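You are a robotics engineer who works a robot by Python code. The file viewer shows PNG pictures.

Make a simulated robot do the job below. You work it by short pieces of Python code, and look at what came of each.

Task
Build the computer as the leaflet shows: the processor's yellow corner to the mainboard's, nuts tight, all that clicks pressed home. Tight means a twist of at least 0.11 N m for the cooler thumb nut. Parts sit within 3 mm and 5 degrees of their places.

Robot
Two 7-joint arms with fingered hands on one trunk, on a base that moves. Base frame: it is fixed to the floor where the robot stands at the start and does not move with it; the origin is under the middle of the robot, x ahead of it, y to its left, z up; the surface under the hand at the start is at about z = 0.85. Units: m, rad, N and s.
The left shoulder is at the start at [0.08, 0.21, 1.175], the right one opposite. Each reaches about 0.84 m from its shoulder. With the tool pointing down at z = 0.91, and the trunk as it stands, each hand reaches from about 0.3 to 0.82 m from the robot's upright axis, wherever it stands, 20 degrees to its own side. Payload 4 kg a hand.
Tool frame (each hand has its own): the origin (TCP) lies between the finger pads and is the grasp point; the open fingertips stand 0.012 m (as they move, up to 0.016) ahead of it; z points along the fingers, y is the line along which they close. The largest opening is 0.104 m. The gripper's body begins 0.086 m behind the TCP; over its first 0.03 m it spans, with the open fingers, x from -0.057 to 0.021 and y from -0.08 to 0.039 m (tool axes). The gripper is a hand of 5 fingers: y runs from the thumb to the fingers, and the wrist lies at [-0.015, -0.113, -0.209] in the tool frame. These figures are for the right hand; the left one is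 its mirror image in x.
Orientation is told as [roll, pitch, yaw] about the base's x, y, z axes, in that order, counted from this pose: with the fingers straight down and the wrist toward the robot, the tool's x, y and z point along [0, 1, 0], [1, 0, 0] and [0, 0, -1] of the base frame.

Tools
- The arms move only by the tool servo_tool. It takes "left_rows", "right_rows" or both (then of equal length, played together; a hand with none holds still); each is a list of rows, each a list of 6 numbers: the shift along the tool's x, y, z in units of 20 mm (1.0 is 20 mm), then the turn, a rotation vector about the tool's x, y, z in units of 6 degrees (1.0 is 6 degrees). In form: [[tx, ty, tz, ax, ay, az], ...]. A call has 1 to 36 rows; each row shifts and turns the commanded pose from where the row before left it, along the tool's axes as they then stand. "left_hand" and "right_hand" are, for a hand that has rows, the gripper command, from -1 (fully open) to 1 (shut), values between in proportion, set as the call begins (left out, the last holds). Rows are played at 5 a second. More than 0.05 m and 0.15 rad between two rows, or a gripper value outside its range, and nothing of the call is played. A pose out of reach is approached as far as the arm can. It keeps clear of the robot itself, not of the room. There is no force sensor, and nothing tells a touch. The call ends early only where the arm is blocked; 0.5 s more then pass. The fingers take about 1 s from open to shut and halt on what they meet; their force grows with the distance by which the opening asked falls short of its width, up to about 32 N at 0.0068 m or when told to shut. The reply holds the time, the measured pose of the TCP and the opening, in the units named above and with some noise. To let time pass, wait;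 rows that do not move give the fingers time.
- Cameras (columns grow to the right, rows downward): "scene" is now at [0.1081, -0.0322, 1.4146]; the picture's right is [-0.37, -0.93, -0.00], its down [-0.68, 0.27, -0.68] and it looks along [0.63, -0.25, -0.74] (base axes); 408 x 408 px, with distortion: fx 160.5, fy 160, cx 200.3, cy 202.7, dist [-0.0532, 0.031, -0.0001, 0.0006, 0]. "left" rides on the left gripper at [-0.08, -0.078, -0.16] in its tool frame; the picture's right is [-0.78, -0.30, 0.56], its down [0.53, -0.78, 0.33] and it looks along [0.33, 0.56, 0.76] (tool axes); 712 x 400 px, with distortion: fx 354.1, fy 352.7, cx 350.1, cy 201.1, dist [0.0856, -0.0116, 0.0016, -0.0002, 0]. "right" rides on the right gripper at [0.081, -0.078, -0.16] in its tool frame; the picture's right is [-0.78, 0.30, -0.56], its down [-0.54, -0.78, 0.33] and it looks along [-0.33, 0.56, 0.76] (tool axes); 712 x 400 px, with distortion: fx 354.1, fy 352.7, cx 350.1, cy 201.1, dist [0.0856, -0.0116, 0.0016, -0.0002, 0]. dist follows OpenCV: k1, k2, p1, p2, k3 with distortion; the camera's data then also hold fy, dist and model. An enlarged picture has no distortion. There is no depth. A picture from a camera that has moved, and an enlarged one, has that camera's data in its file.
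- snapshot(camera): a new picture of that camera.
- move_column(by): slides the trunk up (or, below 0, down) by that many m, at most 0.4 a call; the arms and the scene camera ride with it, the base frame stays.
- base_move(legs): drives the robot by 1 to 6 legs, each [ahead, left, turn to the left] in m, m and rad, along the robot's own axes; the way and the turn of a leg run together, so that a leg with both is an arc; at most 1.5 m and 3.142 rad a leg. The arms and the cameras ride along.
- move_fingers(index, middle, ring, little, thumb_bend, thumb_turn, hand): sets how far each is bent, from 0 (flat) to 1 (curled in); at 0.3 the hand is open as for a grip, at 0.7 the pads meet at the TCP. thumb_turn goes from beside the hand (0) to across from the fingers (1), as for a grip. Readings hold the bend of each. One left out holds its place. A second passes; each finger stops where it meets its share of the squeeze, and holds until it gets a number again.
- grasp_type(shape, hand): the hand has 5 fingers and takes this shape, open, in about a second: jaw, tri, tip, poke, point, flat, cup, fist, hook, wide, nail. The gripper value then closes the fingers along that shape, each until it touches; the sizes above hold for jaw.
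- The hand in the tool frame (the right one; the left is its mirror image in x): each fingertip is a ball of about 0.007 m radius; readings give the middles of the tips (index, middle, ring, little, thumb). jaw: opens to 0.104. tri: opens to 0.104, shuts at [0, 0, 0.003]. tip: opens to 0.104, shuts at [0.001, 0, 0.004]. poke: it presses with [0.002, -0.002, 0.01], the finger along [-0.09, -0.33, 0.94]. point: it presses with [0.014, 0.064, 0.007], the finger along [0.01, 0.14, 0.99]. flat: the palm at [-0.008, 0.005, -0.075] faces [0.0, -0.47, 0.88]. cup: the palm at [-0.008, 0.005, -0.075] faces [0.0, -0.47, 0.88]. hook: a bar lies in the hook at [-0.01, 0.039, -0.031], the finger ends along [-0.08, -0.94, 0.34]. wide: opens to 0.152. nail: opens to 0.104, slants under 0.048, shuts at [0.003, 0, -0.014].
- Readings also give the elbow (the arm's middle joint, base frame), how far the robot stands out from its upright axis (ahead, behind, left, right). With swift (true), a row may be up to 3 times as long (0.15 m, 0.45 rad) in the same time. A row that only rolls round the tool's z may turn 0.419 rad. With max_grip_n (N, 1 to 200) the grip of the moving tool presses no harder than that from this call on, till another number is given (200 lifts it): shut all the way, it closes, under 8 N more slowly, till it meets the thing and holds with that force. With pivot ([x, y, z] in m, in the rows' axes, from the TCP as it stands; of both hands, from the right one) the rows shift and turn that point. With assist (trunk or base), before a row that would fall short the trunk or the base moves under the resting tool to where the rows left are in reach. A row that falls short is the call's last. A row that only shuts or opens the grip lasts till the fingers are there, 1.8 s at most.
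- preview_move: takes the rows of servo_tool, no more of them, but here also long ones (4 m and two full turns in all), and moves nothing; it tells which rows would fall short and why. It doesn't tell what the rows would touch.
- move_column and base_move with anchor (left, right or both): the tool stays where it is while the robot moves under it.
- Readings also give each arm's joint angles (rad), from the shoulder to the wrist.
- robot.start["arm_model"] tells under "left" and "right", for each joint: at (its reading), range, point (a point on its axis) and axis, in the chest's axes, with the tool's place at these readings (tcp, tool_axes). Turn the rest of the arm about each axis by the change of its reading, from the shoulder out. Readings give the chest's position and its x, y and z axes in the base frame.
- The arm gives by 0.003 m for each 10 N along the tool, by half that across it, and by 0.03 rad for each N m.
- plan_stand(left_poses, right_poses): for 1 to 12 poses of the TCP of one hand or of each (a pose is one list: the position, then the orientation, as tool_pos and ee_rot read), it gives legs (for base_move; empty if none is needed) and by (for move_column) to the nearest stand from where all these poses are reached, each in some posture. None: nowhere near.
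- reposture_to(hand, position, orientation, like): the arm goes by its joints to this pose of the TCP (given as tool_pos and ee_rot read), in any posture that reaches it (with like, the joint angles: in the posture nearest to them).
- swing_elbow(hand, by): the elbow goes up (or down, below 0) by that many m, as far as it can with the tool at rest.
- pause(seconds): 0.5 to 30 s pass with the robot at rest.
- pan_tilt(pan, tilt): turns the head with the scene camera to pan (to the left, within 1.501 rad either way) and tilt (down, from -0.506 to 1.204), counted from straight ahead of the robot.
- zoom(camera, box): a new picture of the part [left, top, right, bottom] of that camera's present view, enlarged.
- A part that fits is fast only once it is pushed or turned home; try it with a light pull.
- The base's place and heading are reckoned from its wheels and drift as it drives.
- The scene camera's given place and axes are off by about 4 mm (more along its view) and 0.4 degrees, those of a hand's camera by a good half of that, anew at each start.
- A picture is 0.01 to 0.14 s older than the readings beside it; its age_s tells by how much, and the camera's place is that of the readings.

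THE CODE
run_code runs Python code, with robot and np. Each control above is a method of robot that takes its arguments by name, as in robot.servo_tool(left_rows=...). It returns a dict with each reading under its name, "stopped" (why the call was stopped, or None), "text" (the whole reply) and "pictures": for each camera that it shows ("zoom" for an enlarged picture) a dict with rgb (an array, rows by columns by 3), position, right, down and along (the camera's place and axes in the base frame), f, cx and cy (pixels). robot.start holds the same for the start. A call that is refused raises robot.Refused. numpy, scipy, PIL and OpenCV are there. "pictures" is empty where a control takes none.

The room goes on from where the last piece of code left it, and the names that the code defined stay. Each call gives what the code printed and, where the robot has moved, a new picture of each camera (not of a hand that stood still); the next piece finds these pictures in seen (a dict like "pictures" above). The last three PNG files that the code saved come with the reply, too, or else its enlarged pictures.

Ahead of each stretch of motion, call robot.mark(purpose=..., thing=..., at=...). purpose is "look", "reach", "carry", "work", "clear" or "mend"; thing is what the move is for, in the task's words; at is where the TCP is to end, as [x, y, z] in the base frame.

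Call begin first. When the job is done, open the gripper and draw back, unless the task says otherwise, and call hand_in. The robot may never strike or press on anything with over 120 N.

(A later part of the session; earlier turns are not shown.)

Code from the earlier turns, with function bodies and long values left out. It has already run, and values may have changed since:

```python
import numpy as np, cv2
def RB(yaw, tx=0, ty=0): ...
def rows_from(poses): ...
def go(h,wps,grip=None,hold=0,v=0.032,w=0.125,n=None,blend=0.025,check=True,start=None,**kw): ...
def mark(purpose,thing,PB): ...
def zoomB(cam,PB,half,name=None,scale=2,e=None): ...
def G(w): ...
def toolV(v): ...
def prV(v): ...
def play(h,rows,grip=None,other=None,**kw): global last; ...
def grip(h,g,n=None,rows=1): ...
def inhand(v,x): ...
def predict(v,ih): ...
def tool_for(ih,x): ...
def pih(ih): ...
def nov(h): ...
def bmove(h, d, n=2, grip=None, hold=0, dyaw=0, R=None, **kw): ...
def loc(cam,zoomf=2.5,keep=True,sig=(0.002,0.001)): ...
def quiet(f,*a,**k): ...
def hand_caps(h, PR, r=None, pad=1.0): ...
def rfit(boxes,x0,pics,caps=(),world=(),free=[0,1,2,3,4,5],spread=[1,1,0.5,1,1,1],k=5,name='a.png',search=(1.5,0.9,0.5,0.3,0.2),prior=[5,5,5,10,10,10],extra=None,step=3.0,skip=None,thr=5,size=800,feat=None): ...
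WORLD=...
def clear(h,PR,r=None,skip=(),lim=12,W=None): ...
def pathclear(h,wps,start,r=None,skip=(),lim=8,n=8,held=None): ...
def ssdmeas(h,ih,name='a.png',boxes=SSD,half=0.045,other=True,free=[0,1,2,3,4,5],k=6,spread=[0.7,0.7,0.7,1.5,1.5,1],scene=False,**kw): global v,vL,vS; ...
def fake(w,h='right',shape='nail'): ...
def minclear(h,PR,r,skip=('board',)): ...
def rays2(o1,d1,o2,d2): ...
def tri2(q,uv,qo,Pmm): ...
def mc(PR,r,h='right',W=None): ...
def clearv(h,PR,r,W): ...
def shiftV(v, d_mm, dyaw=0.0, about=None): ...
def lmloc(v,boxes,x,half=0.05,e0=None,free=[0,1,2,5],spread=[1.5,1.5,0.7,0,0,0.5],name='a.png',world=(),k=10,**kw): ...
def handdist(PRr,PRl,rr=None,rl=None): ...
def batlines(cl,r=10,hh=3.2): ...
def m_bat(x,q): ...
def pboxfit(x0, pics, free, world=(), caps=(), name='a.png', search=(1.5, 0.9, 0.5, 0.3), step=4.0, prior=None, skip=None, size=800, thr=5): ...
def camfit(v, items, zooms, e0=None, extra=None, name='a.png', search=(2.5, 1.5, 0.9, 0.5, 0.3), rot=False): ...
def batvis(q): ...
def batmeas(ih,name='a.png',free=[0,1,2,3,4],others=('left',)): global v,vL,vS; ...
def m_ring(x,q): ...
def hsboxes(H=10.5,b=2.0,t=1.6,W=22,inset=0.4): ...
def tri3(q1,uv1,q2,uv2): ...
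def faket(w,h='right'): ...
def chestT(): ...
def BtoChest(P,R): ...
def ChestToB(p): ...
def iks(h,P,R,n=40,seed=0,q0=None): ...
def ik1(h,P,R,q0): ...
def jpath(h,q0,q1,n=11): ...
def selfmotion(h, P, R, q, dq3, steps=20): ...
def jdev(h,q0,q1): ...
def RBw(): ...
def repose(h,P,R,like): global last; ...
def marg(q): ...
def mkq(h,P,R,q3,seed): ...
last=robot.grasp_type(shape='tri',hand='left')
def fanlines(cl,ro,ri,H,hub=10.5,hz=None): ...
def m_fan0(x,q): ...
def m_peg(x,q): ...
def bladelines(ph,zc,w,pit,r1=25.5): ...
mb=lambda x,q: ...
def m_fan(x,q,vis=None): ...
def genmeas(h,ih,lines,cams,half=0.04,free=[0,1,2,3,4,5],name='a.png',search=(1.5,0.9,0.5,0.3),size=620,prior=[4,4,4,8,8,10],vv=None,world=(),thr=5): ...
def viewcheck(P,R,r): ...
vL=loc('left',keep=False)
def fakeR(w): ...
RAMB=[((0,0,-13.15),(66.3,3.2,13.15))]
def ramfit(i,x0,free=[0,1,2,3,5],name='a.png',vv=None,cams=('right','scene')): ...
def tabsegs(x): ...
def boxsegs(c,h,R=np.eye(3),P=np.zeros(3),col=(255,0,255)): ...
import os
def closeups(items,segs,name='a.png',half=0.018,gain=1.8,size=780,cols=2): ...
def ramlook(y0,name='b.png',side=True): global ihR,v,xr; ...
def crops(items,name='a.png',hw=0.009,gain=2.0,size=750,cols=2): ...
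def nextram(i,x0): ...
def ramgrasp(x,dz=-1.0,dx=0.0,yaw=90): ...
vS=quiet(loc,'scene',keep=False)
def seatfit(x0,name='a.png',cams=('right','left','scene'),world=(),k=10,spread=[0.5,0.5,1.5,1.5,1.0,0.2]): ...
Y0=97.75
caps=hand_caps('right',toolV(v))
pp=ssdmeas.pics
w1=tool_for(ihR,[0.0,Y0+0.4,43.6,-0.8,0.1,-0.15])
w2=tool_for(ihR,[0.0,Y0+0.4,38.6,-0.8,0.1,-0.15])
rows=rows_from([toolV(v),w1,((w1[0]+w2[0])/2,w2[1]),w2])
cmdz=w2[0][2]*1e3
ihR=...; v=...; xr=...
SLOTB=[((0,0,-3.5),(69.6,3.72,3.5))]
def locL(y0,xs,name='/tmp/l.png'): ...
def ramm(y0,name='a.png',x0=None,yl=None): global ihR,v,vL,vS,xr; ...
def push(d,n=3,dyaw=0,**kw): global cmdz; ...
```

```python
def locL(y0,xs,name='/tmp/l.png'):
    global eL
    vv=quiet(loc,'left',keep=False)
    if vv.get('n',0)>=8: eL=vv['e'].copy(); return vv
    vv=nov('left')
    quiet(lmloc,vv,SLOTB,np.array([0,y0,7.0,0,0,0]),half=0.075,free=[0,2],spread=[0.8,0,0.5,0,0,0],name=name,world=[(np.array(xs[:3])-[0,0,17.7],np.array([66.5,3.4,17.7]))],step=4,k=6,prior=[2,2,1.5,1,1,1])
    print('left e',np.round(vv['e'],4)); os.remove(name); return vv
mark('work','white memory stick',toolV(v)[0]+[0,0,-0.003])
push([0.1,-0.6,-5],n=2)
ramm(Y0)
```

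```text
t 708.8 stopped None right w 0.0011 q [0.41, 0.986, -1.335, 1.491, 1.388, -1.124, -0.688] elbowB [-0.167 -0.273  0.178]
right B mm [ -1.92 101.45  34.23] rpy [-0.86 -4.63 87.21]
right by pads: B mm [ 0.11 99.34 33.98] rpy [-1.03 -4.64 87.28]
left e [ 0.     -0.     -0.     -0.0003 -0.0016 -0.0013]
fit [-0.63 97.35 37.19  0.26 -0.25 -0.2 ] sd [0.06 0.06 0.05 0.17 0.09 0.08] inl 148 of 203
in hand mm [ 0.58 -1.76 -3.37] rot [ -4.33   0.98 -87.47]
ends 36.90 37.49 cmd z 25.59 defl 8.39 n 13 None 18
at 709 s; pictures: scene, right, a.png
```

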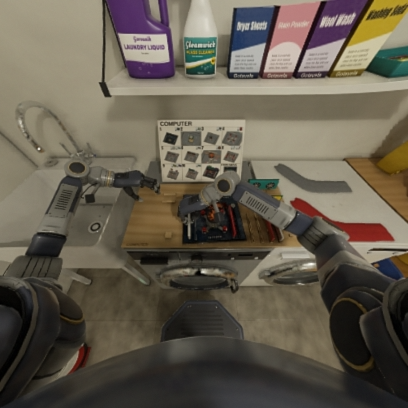

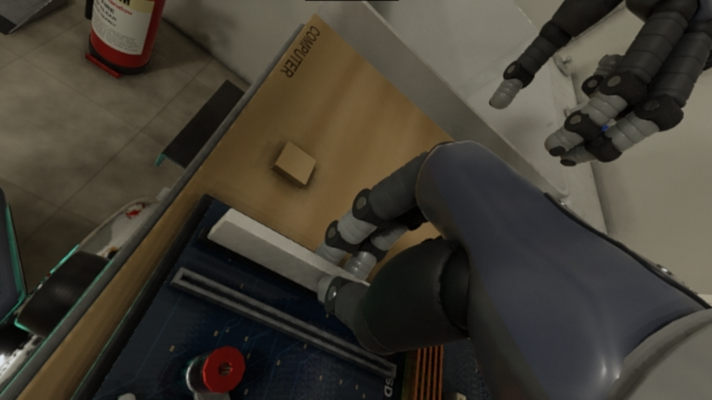

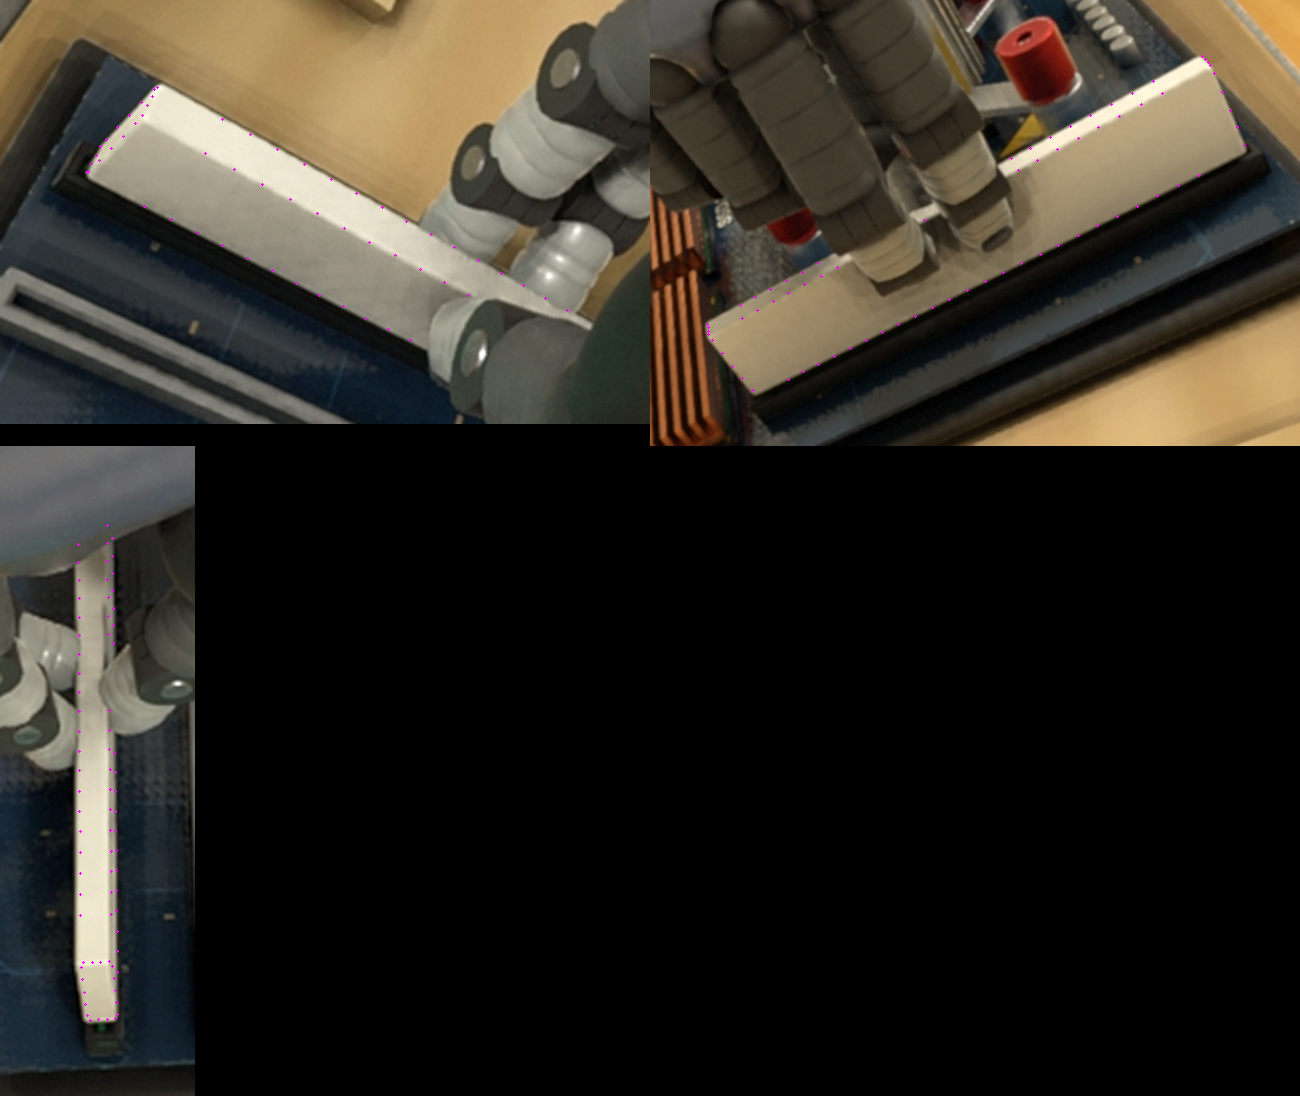

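```python
def ramm(y0,name='a.png',x0=None,left=False):
    global v,vL,vS,xr,ihR
    v=quiet(loc,'right'); prV(v); x0=predict(v,ihR) if x0 is None else np.array(x0,float)
    vS=quiet(loc,'scene',keep=False); cams=[('right',v),('scene',vS)]
    vL=quiet(loc,'left',keep=False)
    if vL.get('n',0)>=8: cams.append(('left',vL))
    pics=[zoomB(c,x0[:3]*1e-3-[0,0,0.012],0.075,None,2,e=vv['e']) for c,vv in cams]
    caps=hand_caps('right',toolV(v))+hand_caps('left',toolV(vL))
    wl=[(b[0],b[1]*([0.85,0.85,1] if len(b)>3 else 1)) for k_,b in WORLD.items() if k_!='board' and not (k_.startswith('seat') and abs(b[0][1]-x0[1])<5)]
    xr=rfit(RAMB,x0,pics,caps,wl,spread=[0.6,0.6,1.2,1.5,1.2,0.5],k=8,name=name,step=5,size=650); ihR=inhand(v,xr); pih(ihR)
    print('ends %.2f %.2f'%(xr[2]+66.5*np.sin(np.radians(xr[4])),xr[2]-66.5*np.sin(np.radians(xr[4]))),'cmd z %.2f defl %.2f'%(cmdz,toolV(v)[0][2]*1e3-cmdz),'n',v.get('n'),vL.get('n'),vS.get('n'))
ramm(Y0,x0=[-0.5,98,35.8,-0.5,0,-0.2])
crops((('left',nov('left'),(-64,Y0,8)),('left',nov('left'),(64,Y0,8))),hw=0.012,name='b.png')
```

```text
right by pads: B mm [ 0.11 99.33 33.99] rpy [-1.02 -4.64 87.28]
fit [-0.56 97.97 36.13 -0.76 -0.38 -0.43] sd [0.06 0.07 0.17 0.15 0.17 0.06] inl 113 of 126
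in hand mm [ 0.56 -1.21 -2.26] rot [ -5.35   0.83 -87.68]
ends 35.69 36.57 cmd z 25.59 defl 8.39 n 13 0 19
at 709 s; pictures: a.png, b.png
```

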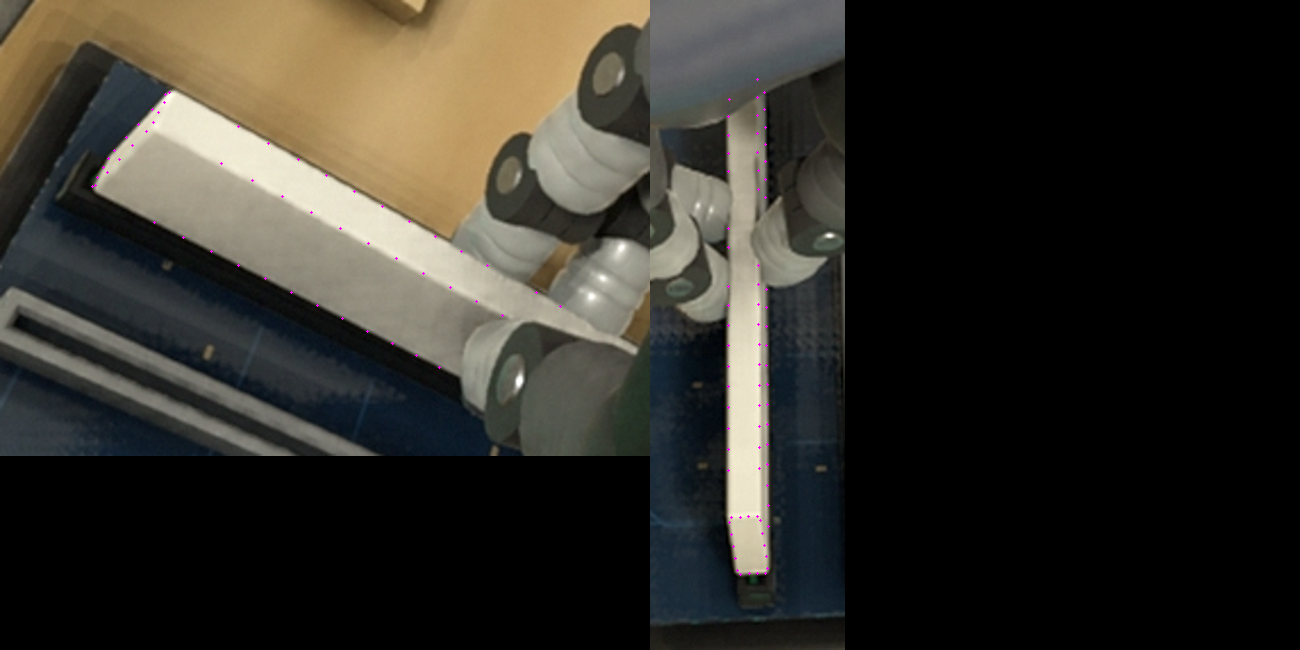

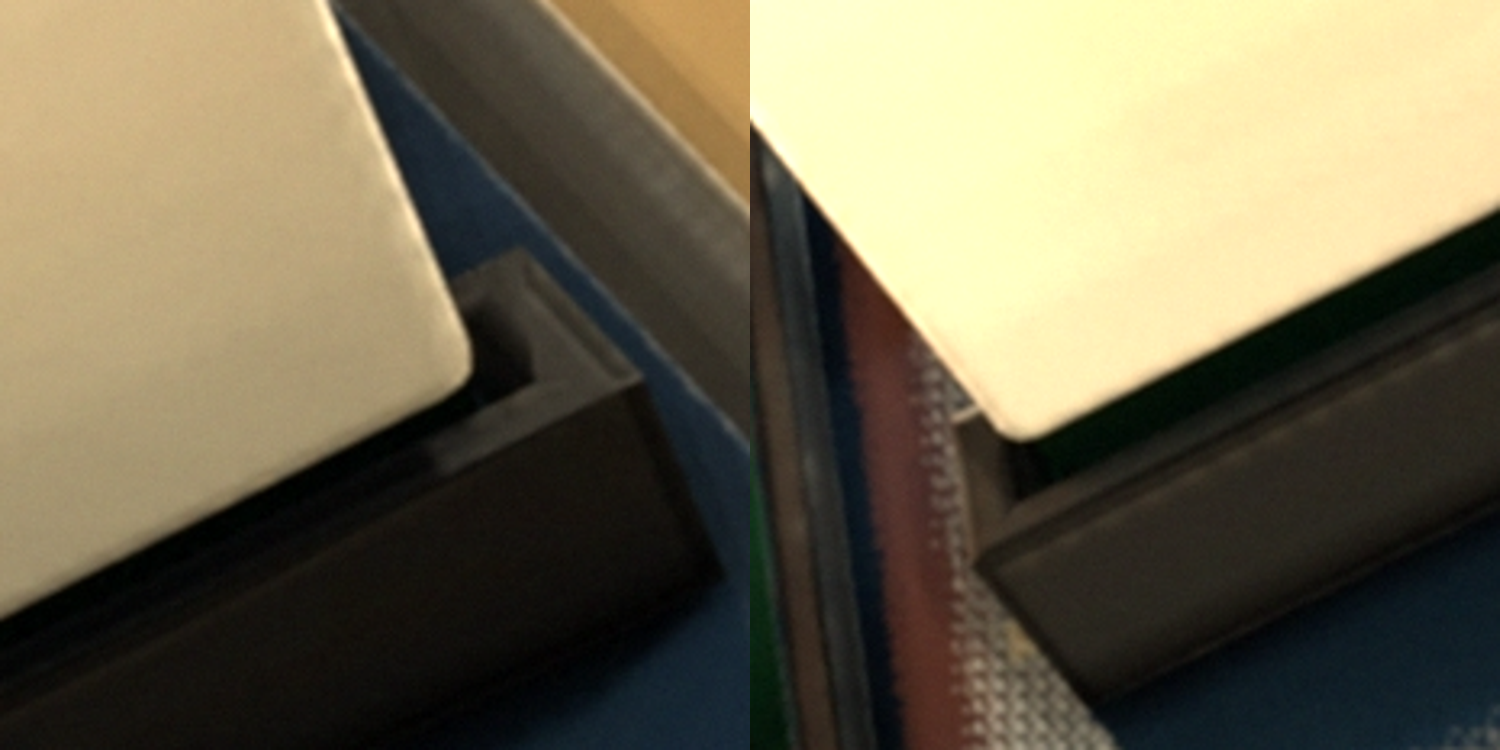

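```python
mark('work','white memory stick',toolV(v)[0]+[0,0,-0.001])
push([0.3,-0.3,-6],n=2)
ramm(Y0)
crops((('left',nov('left'),(-64,Y0,8)),('left',nov('left'),(64,Y0,8))),hw=0.012,name='b.png')
```

```text
t 709.4 stopped None right w 0.0007 q [0.412, 0.979, -1.335, 1.489, 1.384, -1.117, -0.693] elbowB [-0.167 -0.276  0.18 ]
right B mm [ -1.48 100.12  33.03] rpy [-1.18 -4.91 87.01]
right by pads: B mm [ 1.08 99.29 33.  ] rpy [-1.19 -4.93 87.08]
fit [-0.39 98.36 35.74 -1.42 -0.18 -0.39] sd [0.07 0.07 0.18 0.17 0.19 0.07] inl 117 of 126
in hand mm [ 1.37 -0.76 -2.84] rot [ -6.3    1.22 -87.47]
ends 35.53 35.96 cmd z 19.59 defl 13.41 n 13 0 20
at 709 s; pictures: scene, a.png, b.png
```

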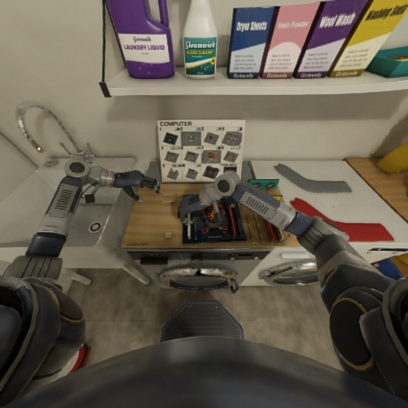

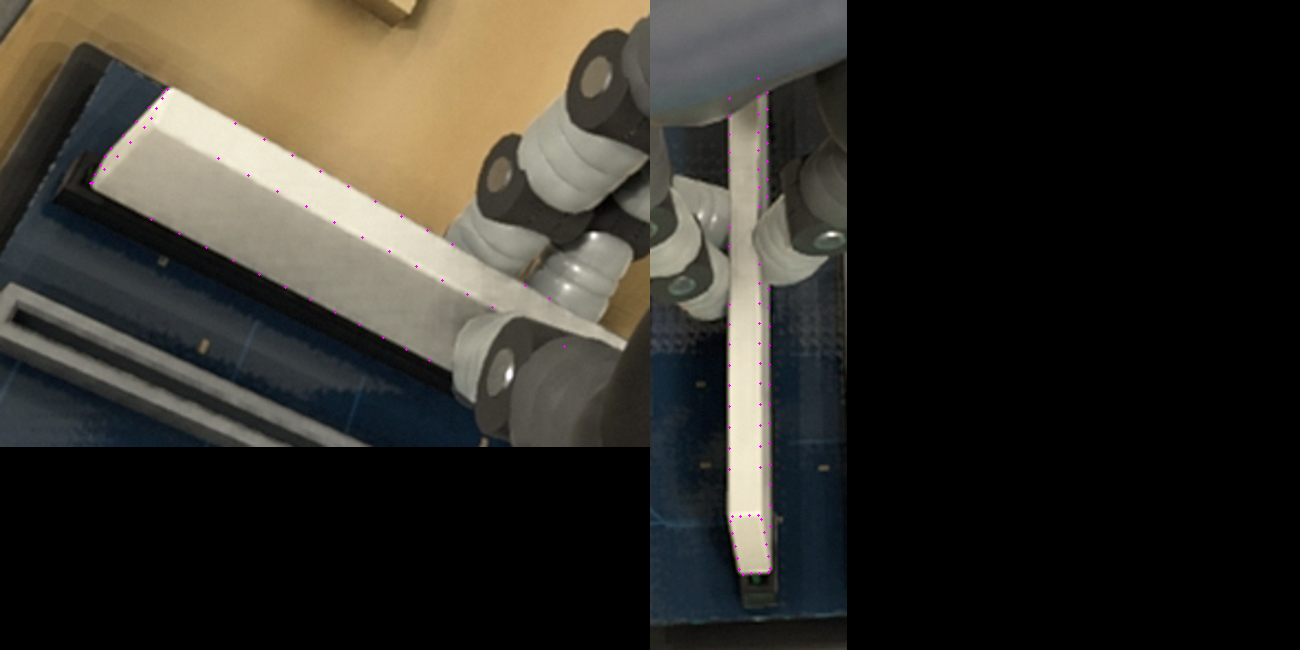

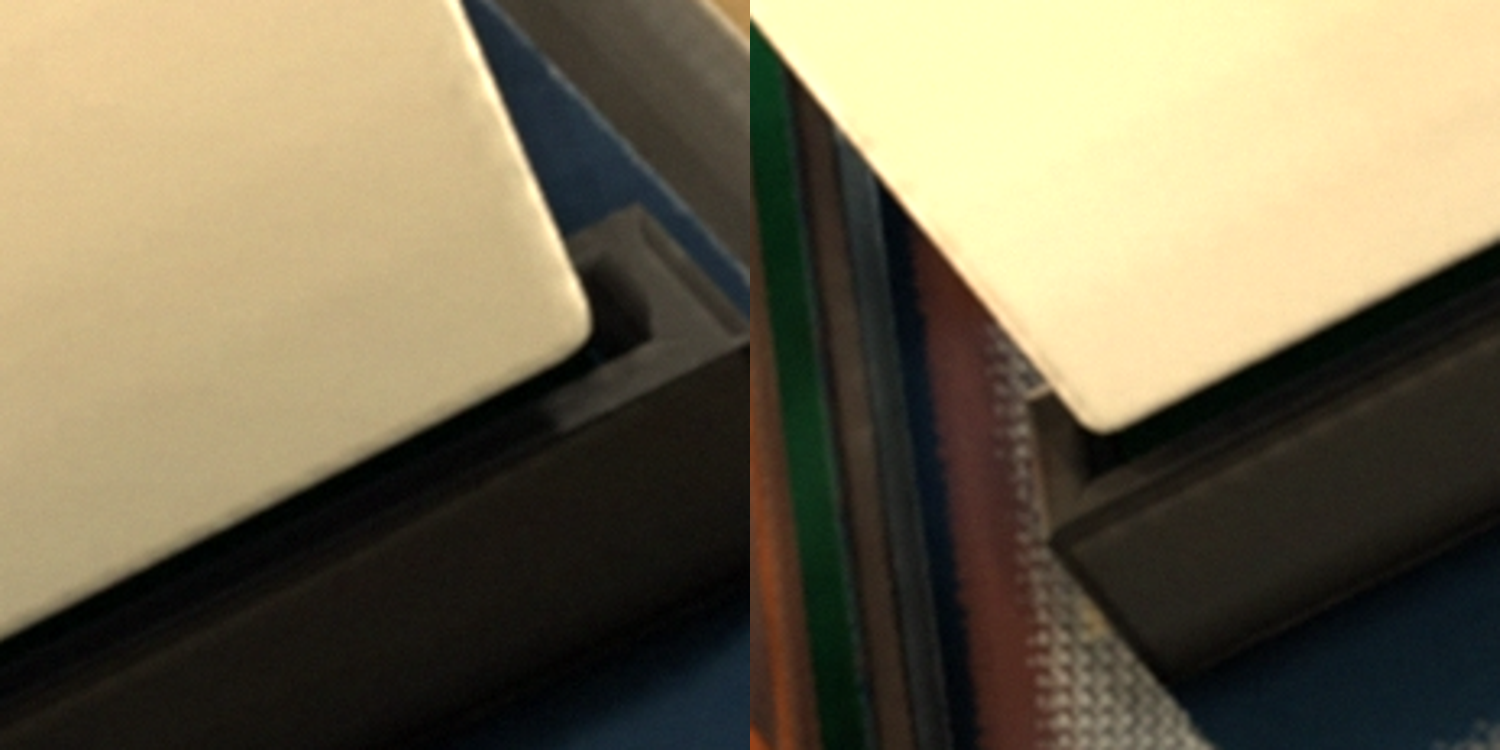

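```python
mark('work','white memory stick',toolV(v)[0]+[0,0,0.002])
push([-0.4,0.6,17.5],n=3)
ramm(Y0)
crops((('left',nov('left'),(-64,Y0,8)),('left',nov('left'),(64,Y0,8))),hw=0.012,name='b.png')
```

```text
t 710.4 stopped None right w 0.0001 q [0.407, 0.988, -1.328, 1.496, 1.379, -1.138, -0.675] elbowB [-0.165 -0.273  0.177]
right B mm [ 0.23 99.86 35.28] rpy [-0.77 -4.17 87.24]
right by pads: B mm [ 1.21 98.88 34.45] rpy [-0.79 -4.21 87.24]
fit [-0.44 97.91 36.02 -0.75 -0.25 -0.42] sd [0.07 0.07 0.18 0.16 0.2  0.07] inl 106 of 127
in hand mm [ 1.58 -0.93 -1.67] rot [ -4.92   0.71 -87.65]
ends 35.73 36.31 cmd z 37.09 defl -2.65 n 13 0 18
at 710 s; pictures: scene, a.png, b.png
```

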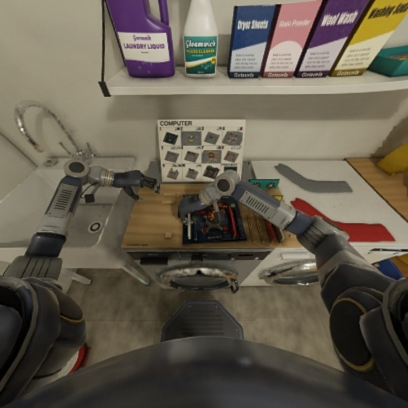

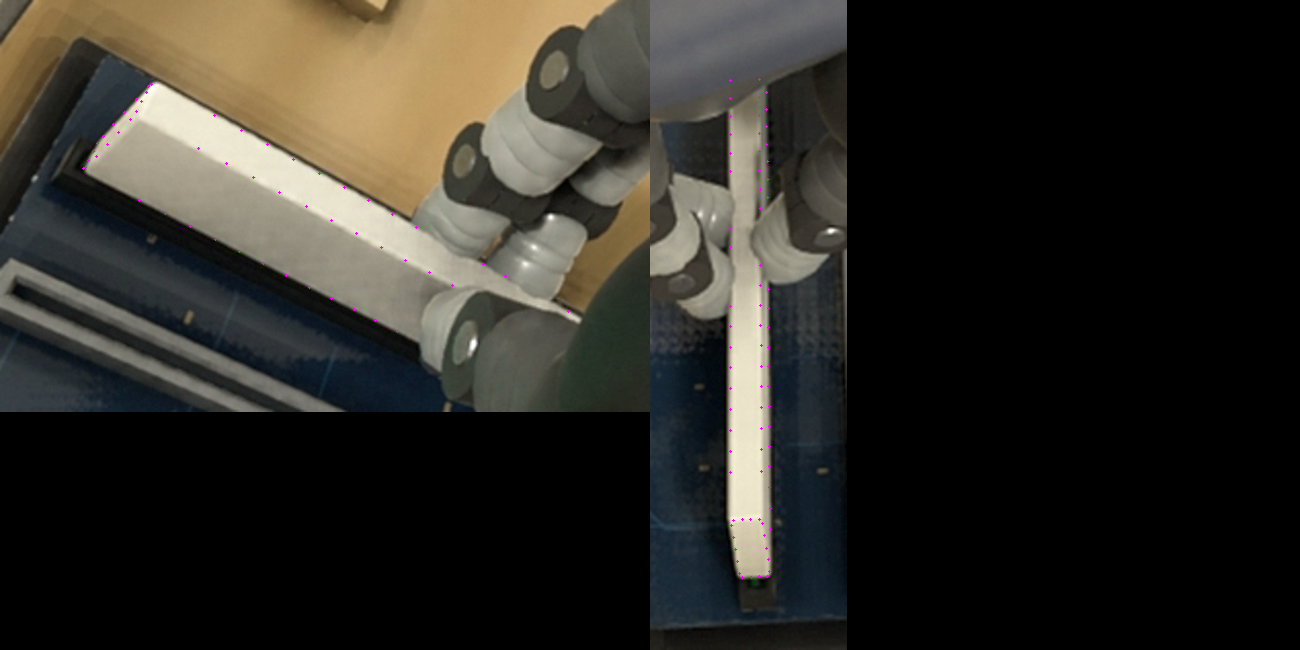

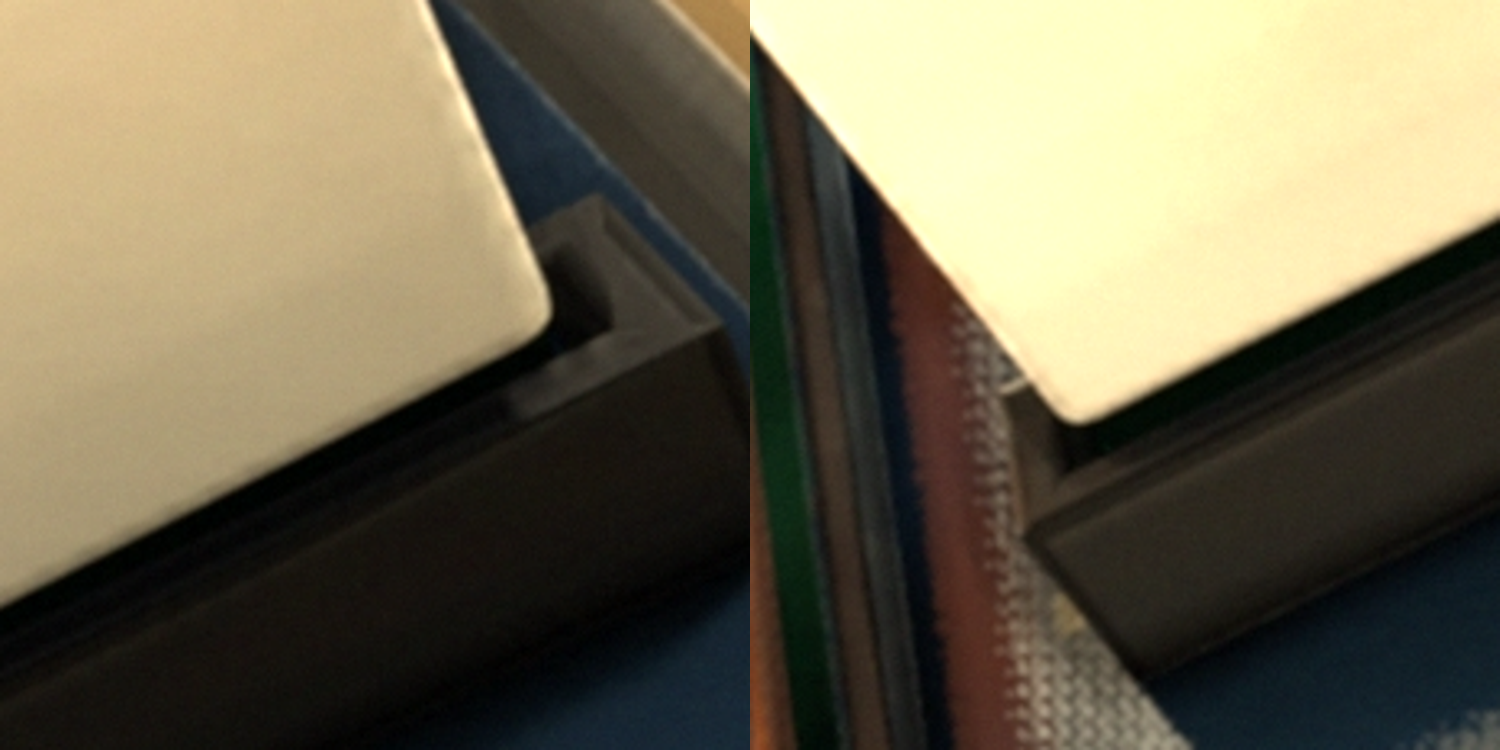

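```python
WORLD['seat98']=[np.array([-0.4,97.8,21.5]),np.array([66.4,3.2,14.3]),0.0]
rg2=dict(last)
W={k:WORLD[k] for k in ('cooler','nut1-1','nut-1-1')}
for ty in (0,-4,-7,-10):
    for dx in (0,5,10,18):
        o=[]
        for r,z in ((rg2,33),(faket(0.014),35.5)):
            o.append(clear('right',(np.array([dx,-73.9,z])*1e-3,RB(90,0,ty)),r,W=W,lim=20)[:1])
        print(ty,dx,o)
```

```text
0 0 [['cooler:mid_prox -0.8'], ['cooler:mid_prox -7.7']]
0 5 [['cooler:mid_prox 0.7'], ['cooler:mid_prox -5.7']]
0 10 [['cooler:mid_prox 2.8'], ['cooler:mid_prox -3.1']]
0 18 [['cooler:mid_prox 7.1'], ['cooler:mid_prox 2.0']]
-4 0 [['cooler:mid_prox -1.3'], ['cooler:mid_prox -8.4']]
-4 5 [['cooler:mid_prox -0.0'], ['cooler:mid_prox -6.7']]
-4 10 [['cooler:mid_prox 1.8'], ['cooler:mid_prox -4.4']]
-4 18 [['cooler:mid_prox 5.8'], ['cooler:mid_prox 0.4']]
-7 0 [['cooler:mid_prox -1.6'], ['cooler:mid_prox -8.8']]
-7 5 [['cooler:mid_prox -0.5'], ['cooler:mid_prox -7.4']]
-7 10 [['cooler:mid_prox 1.1'], ['cooler:mid_prox -5.2']]
-7 18 [['cooler:mid_prox 4.9'], ['cooler:mid_prox -0.7']]
-10 0 [['cooler:mid_prox -1.8'], ['cooler:mid_prox -8.9']]
-10 5 [['cooler:mid_prox -1.0'], ['cooler:mid_prox -7.9']]
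-10 10 [['cooler:mid_prox 0.5'], ['cooler:mid_prox -6.1']]
-10 18 [['cooler:mid_prox 4.0'], ['cooler:mid_prox -1.8']]
at 710 s; pictures: none, as the robot has not moved
```

```python
mark('clear','white memory stick',toolV(v)[0]+[0,0,0.02])
push([0,0,-2.0],n=1,grip=G(0.018),hold=1)
print(last['right_fingertips'])
ramm(Y0,x0=xr)
```

```text
t 711.2 stopped None right w 0.0098 q [0.407, 0.988, -1.328, 1.494, 1.379, -1.136, -0.679] elbowB [-0.163 -0.276  0.18 ]
right B mm [ 0.39 99.4  35.08] rpy [-0.82 -4.19 87.25]
[[0.01, 0.0112, 0.0053], [-0.0077, 0.0122, 0.0043], [-0.0251, -0.0044, -0.0662], [-0.0364, -0.0057, -0.0707], [0.0003, -0.0141, 0.0019]]
right by pads: B mm [ 1.54 98.55 34.29] rpy [-0.88 -4.19 87.25]
fit [-0.37 98.09 35.79 -1.05 -0.2  -0.43] sd [0.06 0.07 0.16 0.16 0.18 0.06] inl 138 of 144
in hand mm [ 1.85 -0.44 -1.56] rot [ -5.2    0.86 -87.67]
ends 35.56 36.02 cmd z 35.09 defl -0.80 n 12 0 19
at 711 s; pictures: scene, right, a.png
```

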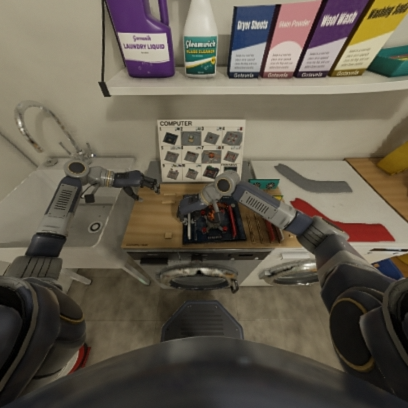

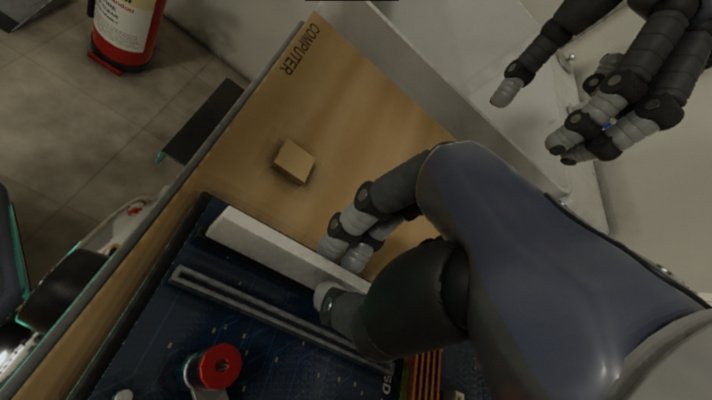

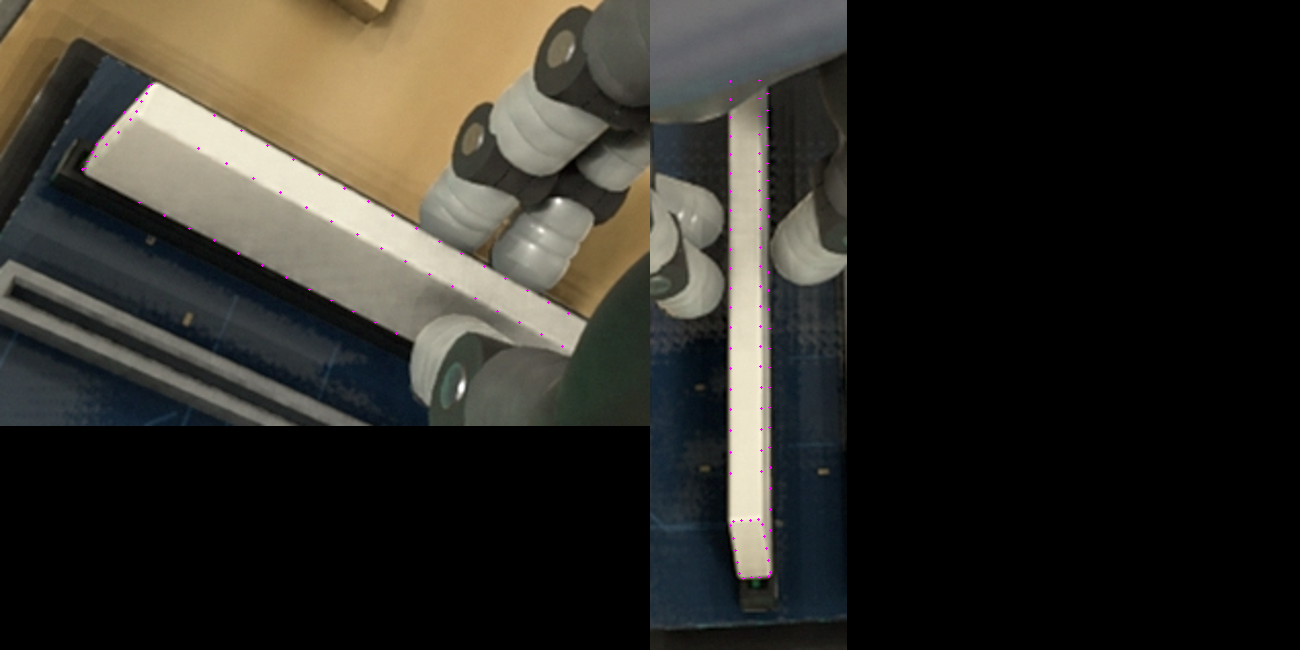

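```python
P,R=toolV(v); Rg=RB(89.8,0,-1)
Pg=np.array([17,-75.6,35.5])*1e-3
wps=[(P+[0,0,0.03],R),(np.array([5,70,95])*1e-3,Rg),(np.array([16,-62,98])*1e-3,Rg),(np.array([17,-77,75])*1e-3,Rg),(Pg+[0,-0.001,0.014],Rg)]
pathclear('right',wps,toolV(v),r=faket(0.014),skip=('seat98',)); print(clear('right',(Pg,Rg),faket(0.014)))
mark('mend','red memory stick',Pg)
go('right',wps,start=toolV(v),grip=G(0.014))
v=quiet(loc,'right'); prV(v); vS=quiet(loc,'scene',keep=False); vL=quiet(loc,'left',keep=False); print(vL['n'])
xs=seatfit([-0.9,-75.2,36.9,2.6,-0.9,-0.2]); xw=seatfit([-0.4,98,35.7,-1,0,-0.3],name='b.png',cams=('left','scene'))
```

```text
(4.0, 'seat-74:idx_tip', [17.0, -77.0, 50.0])
['cooler:mid_prox 2.3', 'nut1-1:mid_tip 7.9', 'seat-74:mid_tip 2.2']
t 713.9 stopped None right w 0.0133 q [0.787, 1.038, -1.293, 1.489, 1.559, -1.422, -1.045] elbowB [-0.223 -0.349  0.19 ]
right B mm [ 13.61 -75.38  50.49] rpy [-0.7  -0.15 89.91]
right by pads: B mm [ 16.56 -76.95  48.49] rpy [-0.7  -0.22 89.87]
10
fit [ -0.89 -75.28  36.69   2.25  -1.05  -0.29] sd [0.06 0.04 0.06 0.16 0.08 0.06] inl 175 of 189
ends 35.47434885989472 37.900963335486196
fit [-0.12 98.08 35.41 -0.88  0.18 -0.33] sd [0.06 0.05 0.06 0.15 0.09 0.05] inl 148 of 189
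ends 35.617398239328494 35.204869676136056
at 714 s; pictures: scene, right, a.png, b.png
```

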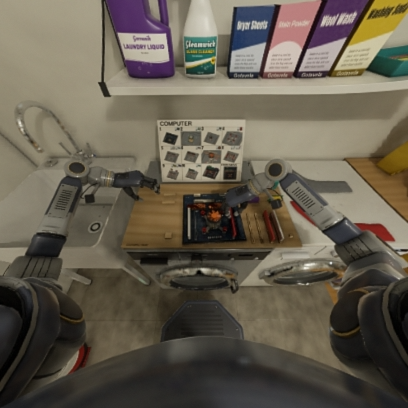

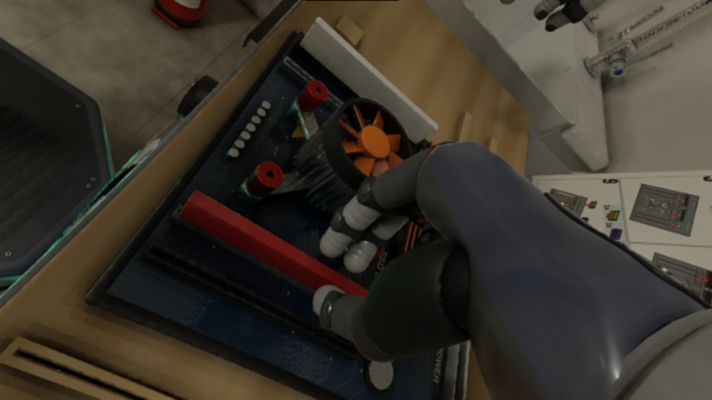

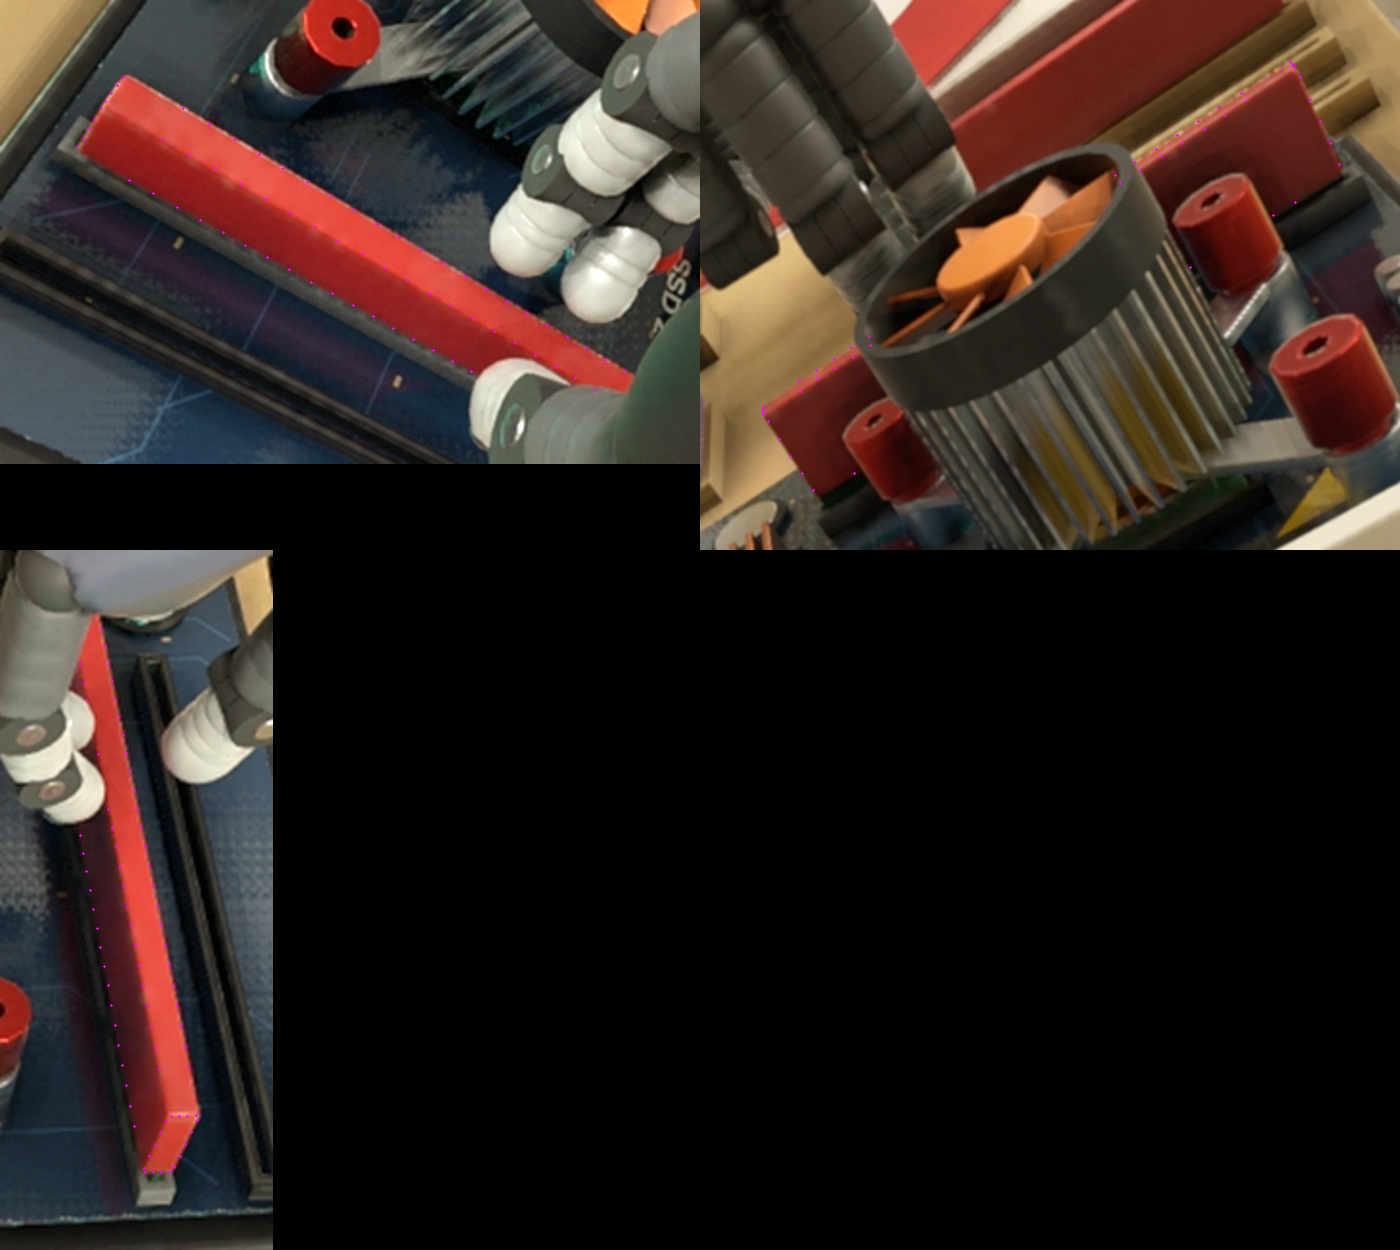

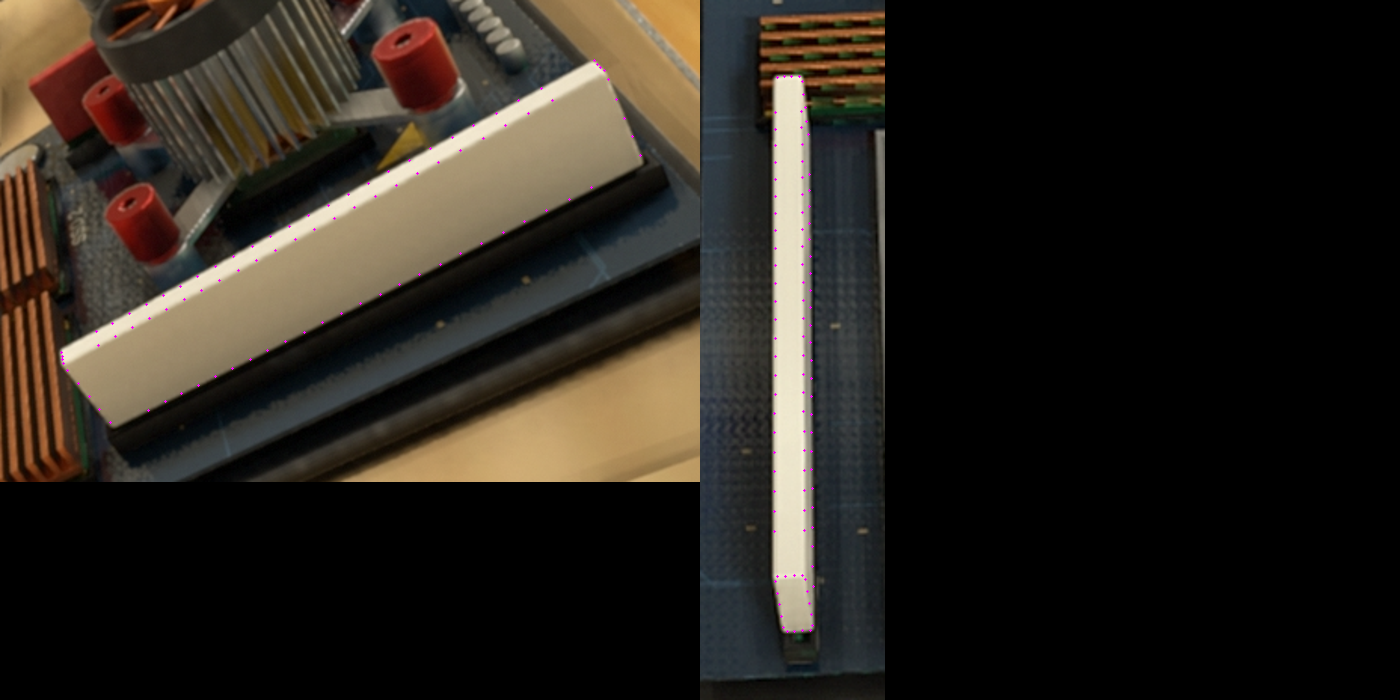

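```python
Pg=np.array([16.0,-75.2,35.0])*1e-3; Rg=RB(89.8,0,-1)
print(clear('right',(Pg,Rg),faket(0.014)))
mark('mend','red memory stick',Pg)
go('right',[(Pg,Rg)],start=toolV(v),n=3)
grip('right',1,30,rows=1)
v=quiet(loc,'right'); cmdz=toolV(v)[0][2]*1e3; ihR=inhand(v,xs)
ramm(-73.9)
```

```text
['cooler:mid_prox 1.3', 'nut1-1:mid_tip 8.1', 'seat-74:mid_tip 2.6']
t 715.0 stopped None right w 0.0133 q [0.789, 1.016, -1.312, 1.485, 1.527, -1.401, -1.059] elbowB [-0.224 -0.344  0.185]
right B mm [ 14.79 -74.56  35.51] rpy [-1.14  0.53 89.91]
t 717.0 stopped None right w 0.0019 q [0.787, 1.016, -1.311, 1.482, 1.531, -1.405, -1.063] elbowB [-0.224 -0.344  0.185]
right B mm [ 13.8  -73.5   35.16] rpy [-0.98  0.39 90.09]
   tips [0.0075, 0.0094, 0.0045] [-0.0086, 0.0096, 0.0042] [0.0, -0.0067, 0.0023]
right by pads: B mm [ 16.12 -75.54  35.23] rpy [-1.01  0.28 90.  ]
fit [ -0.91 -74.6   36.51   1.33  -0.95  -0.28] sd [0.06 0.04 0.05 0.15 0.07 0.06] inl 155 of 170
in hand mm [17.01  0.94 -1.59] rot [  1.61   0.06 -90.29]
ends 35.41 37.62 cmd z 35.24 defl -0.01 n 12 10 27
at 717 s; pictures: scene, right, a.png
```

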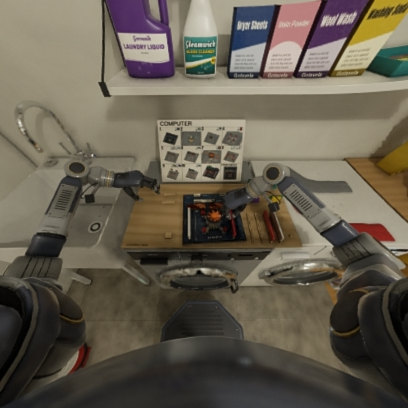

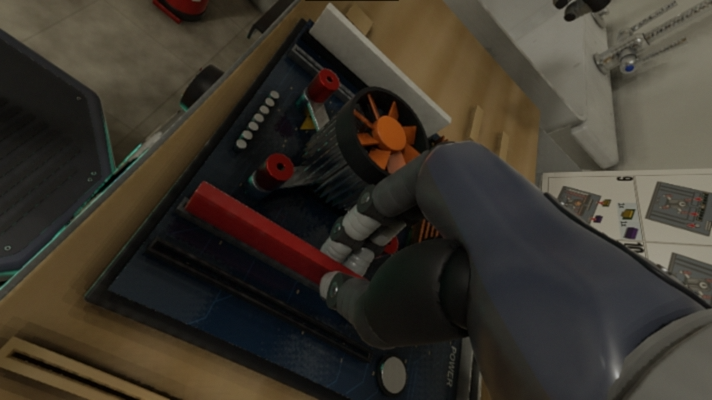

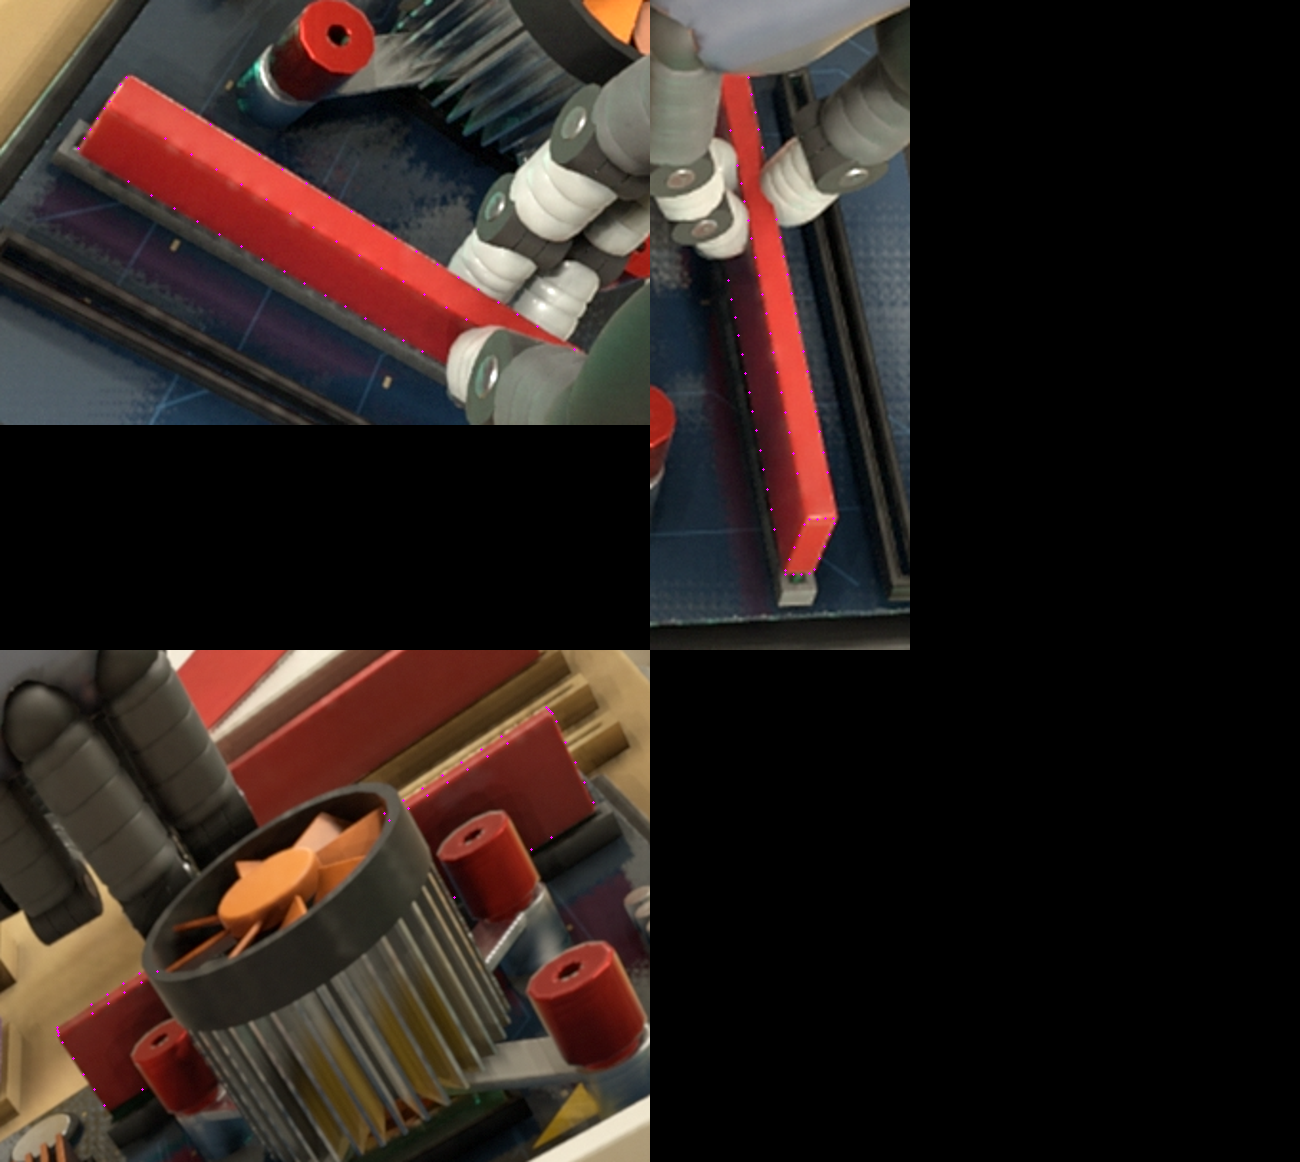

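```python
mark('mend','red memory stick',toolV(v)[0]+[0,0,0.003])
push([0,0.5,3.5],n=2)
ramm(-73.9)
```

```text
t 717.6 stopped None right w 0.0019 q [0.785, 1.018, -1.311, 1.484, 1.529, -1.407, -1.058] elbowB [-0.224 -0.346  0.185]
right B mm [ 13.45 -73.54  35.63] rpy [-0.93  0.59 90.04]
right by pads: B mm [ 16.1  -75.32  35.44] rpy [-0.9   0.37 90.02]
fit [ -0.87 -74.39  36.56   0.97  -0.96  -0.23] sd [0.06 0.04 0.05 0.14 0.07 0.07] inl 156 of 169
in hand mm [16.95  0.93 -1.39] rot [  1.34  -0.06 -90.25]
ends 35.44 37.67 cmd z 38.74 defl -3.30 n 12 10 26
at 718 s; pictures: scene, a.png
```

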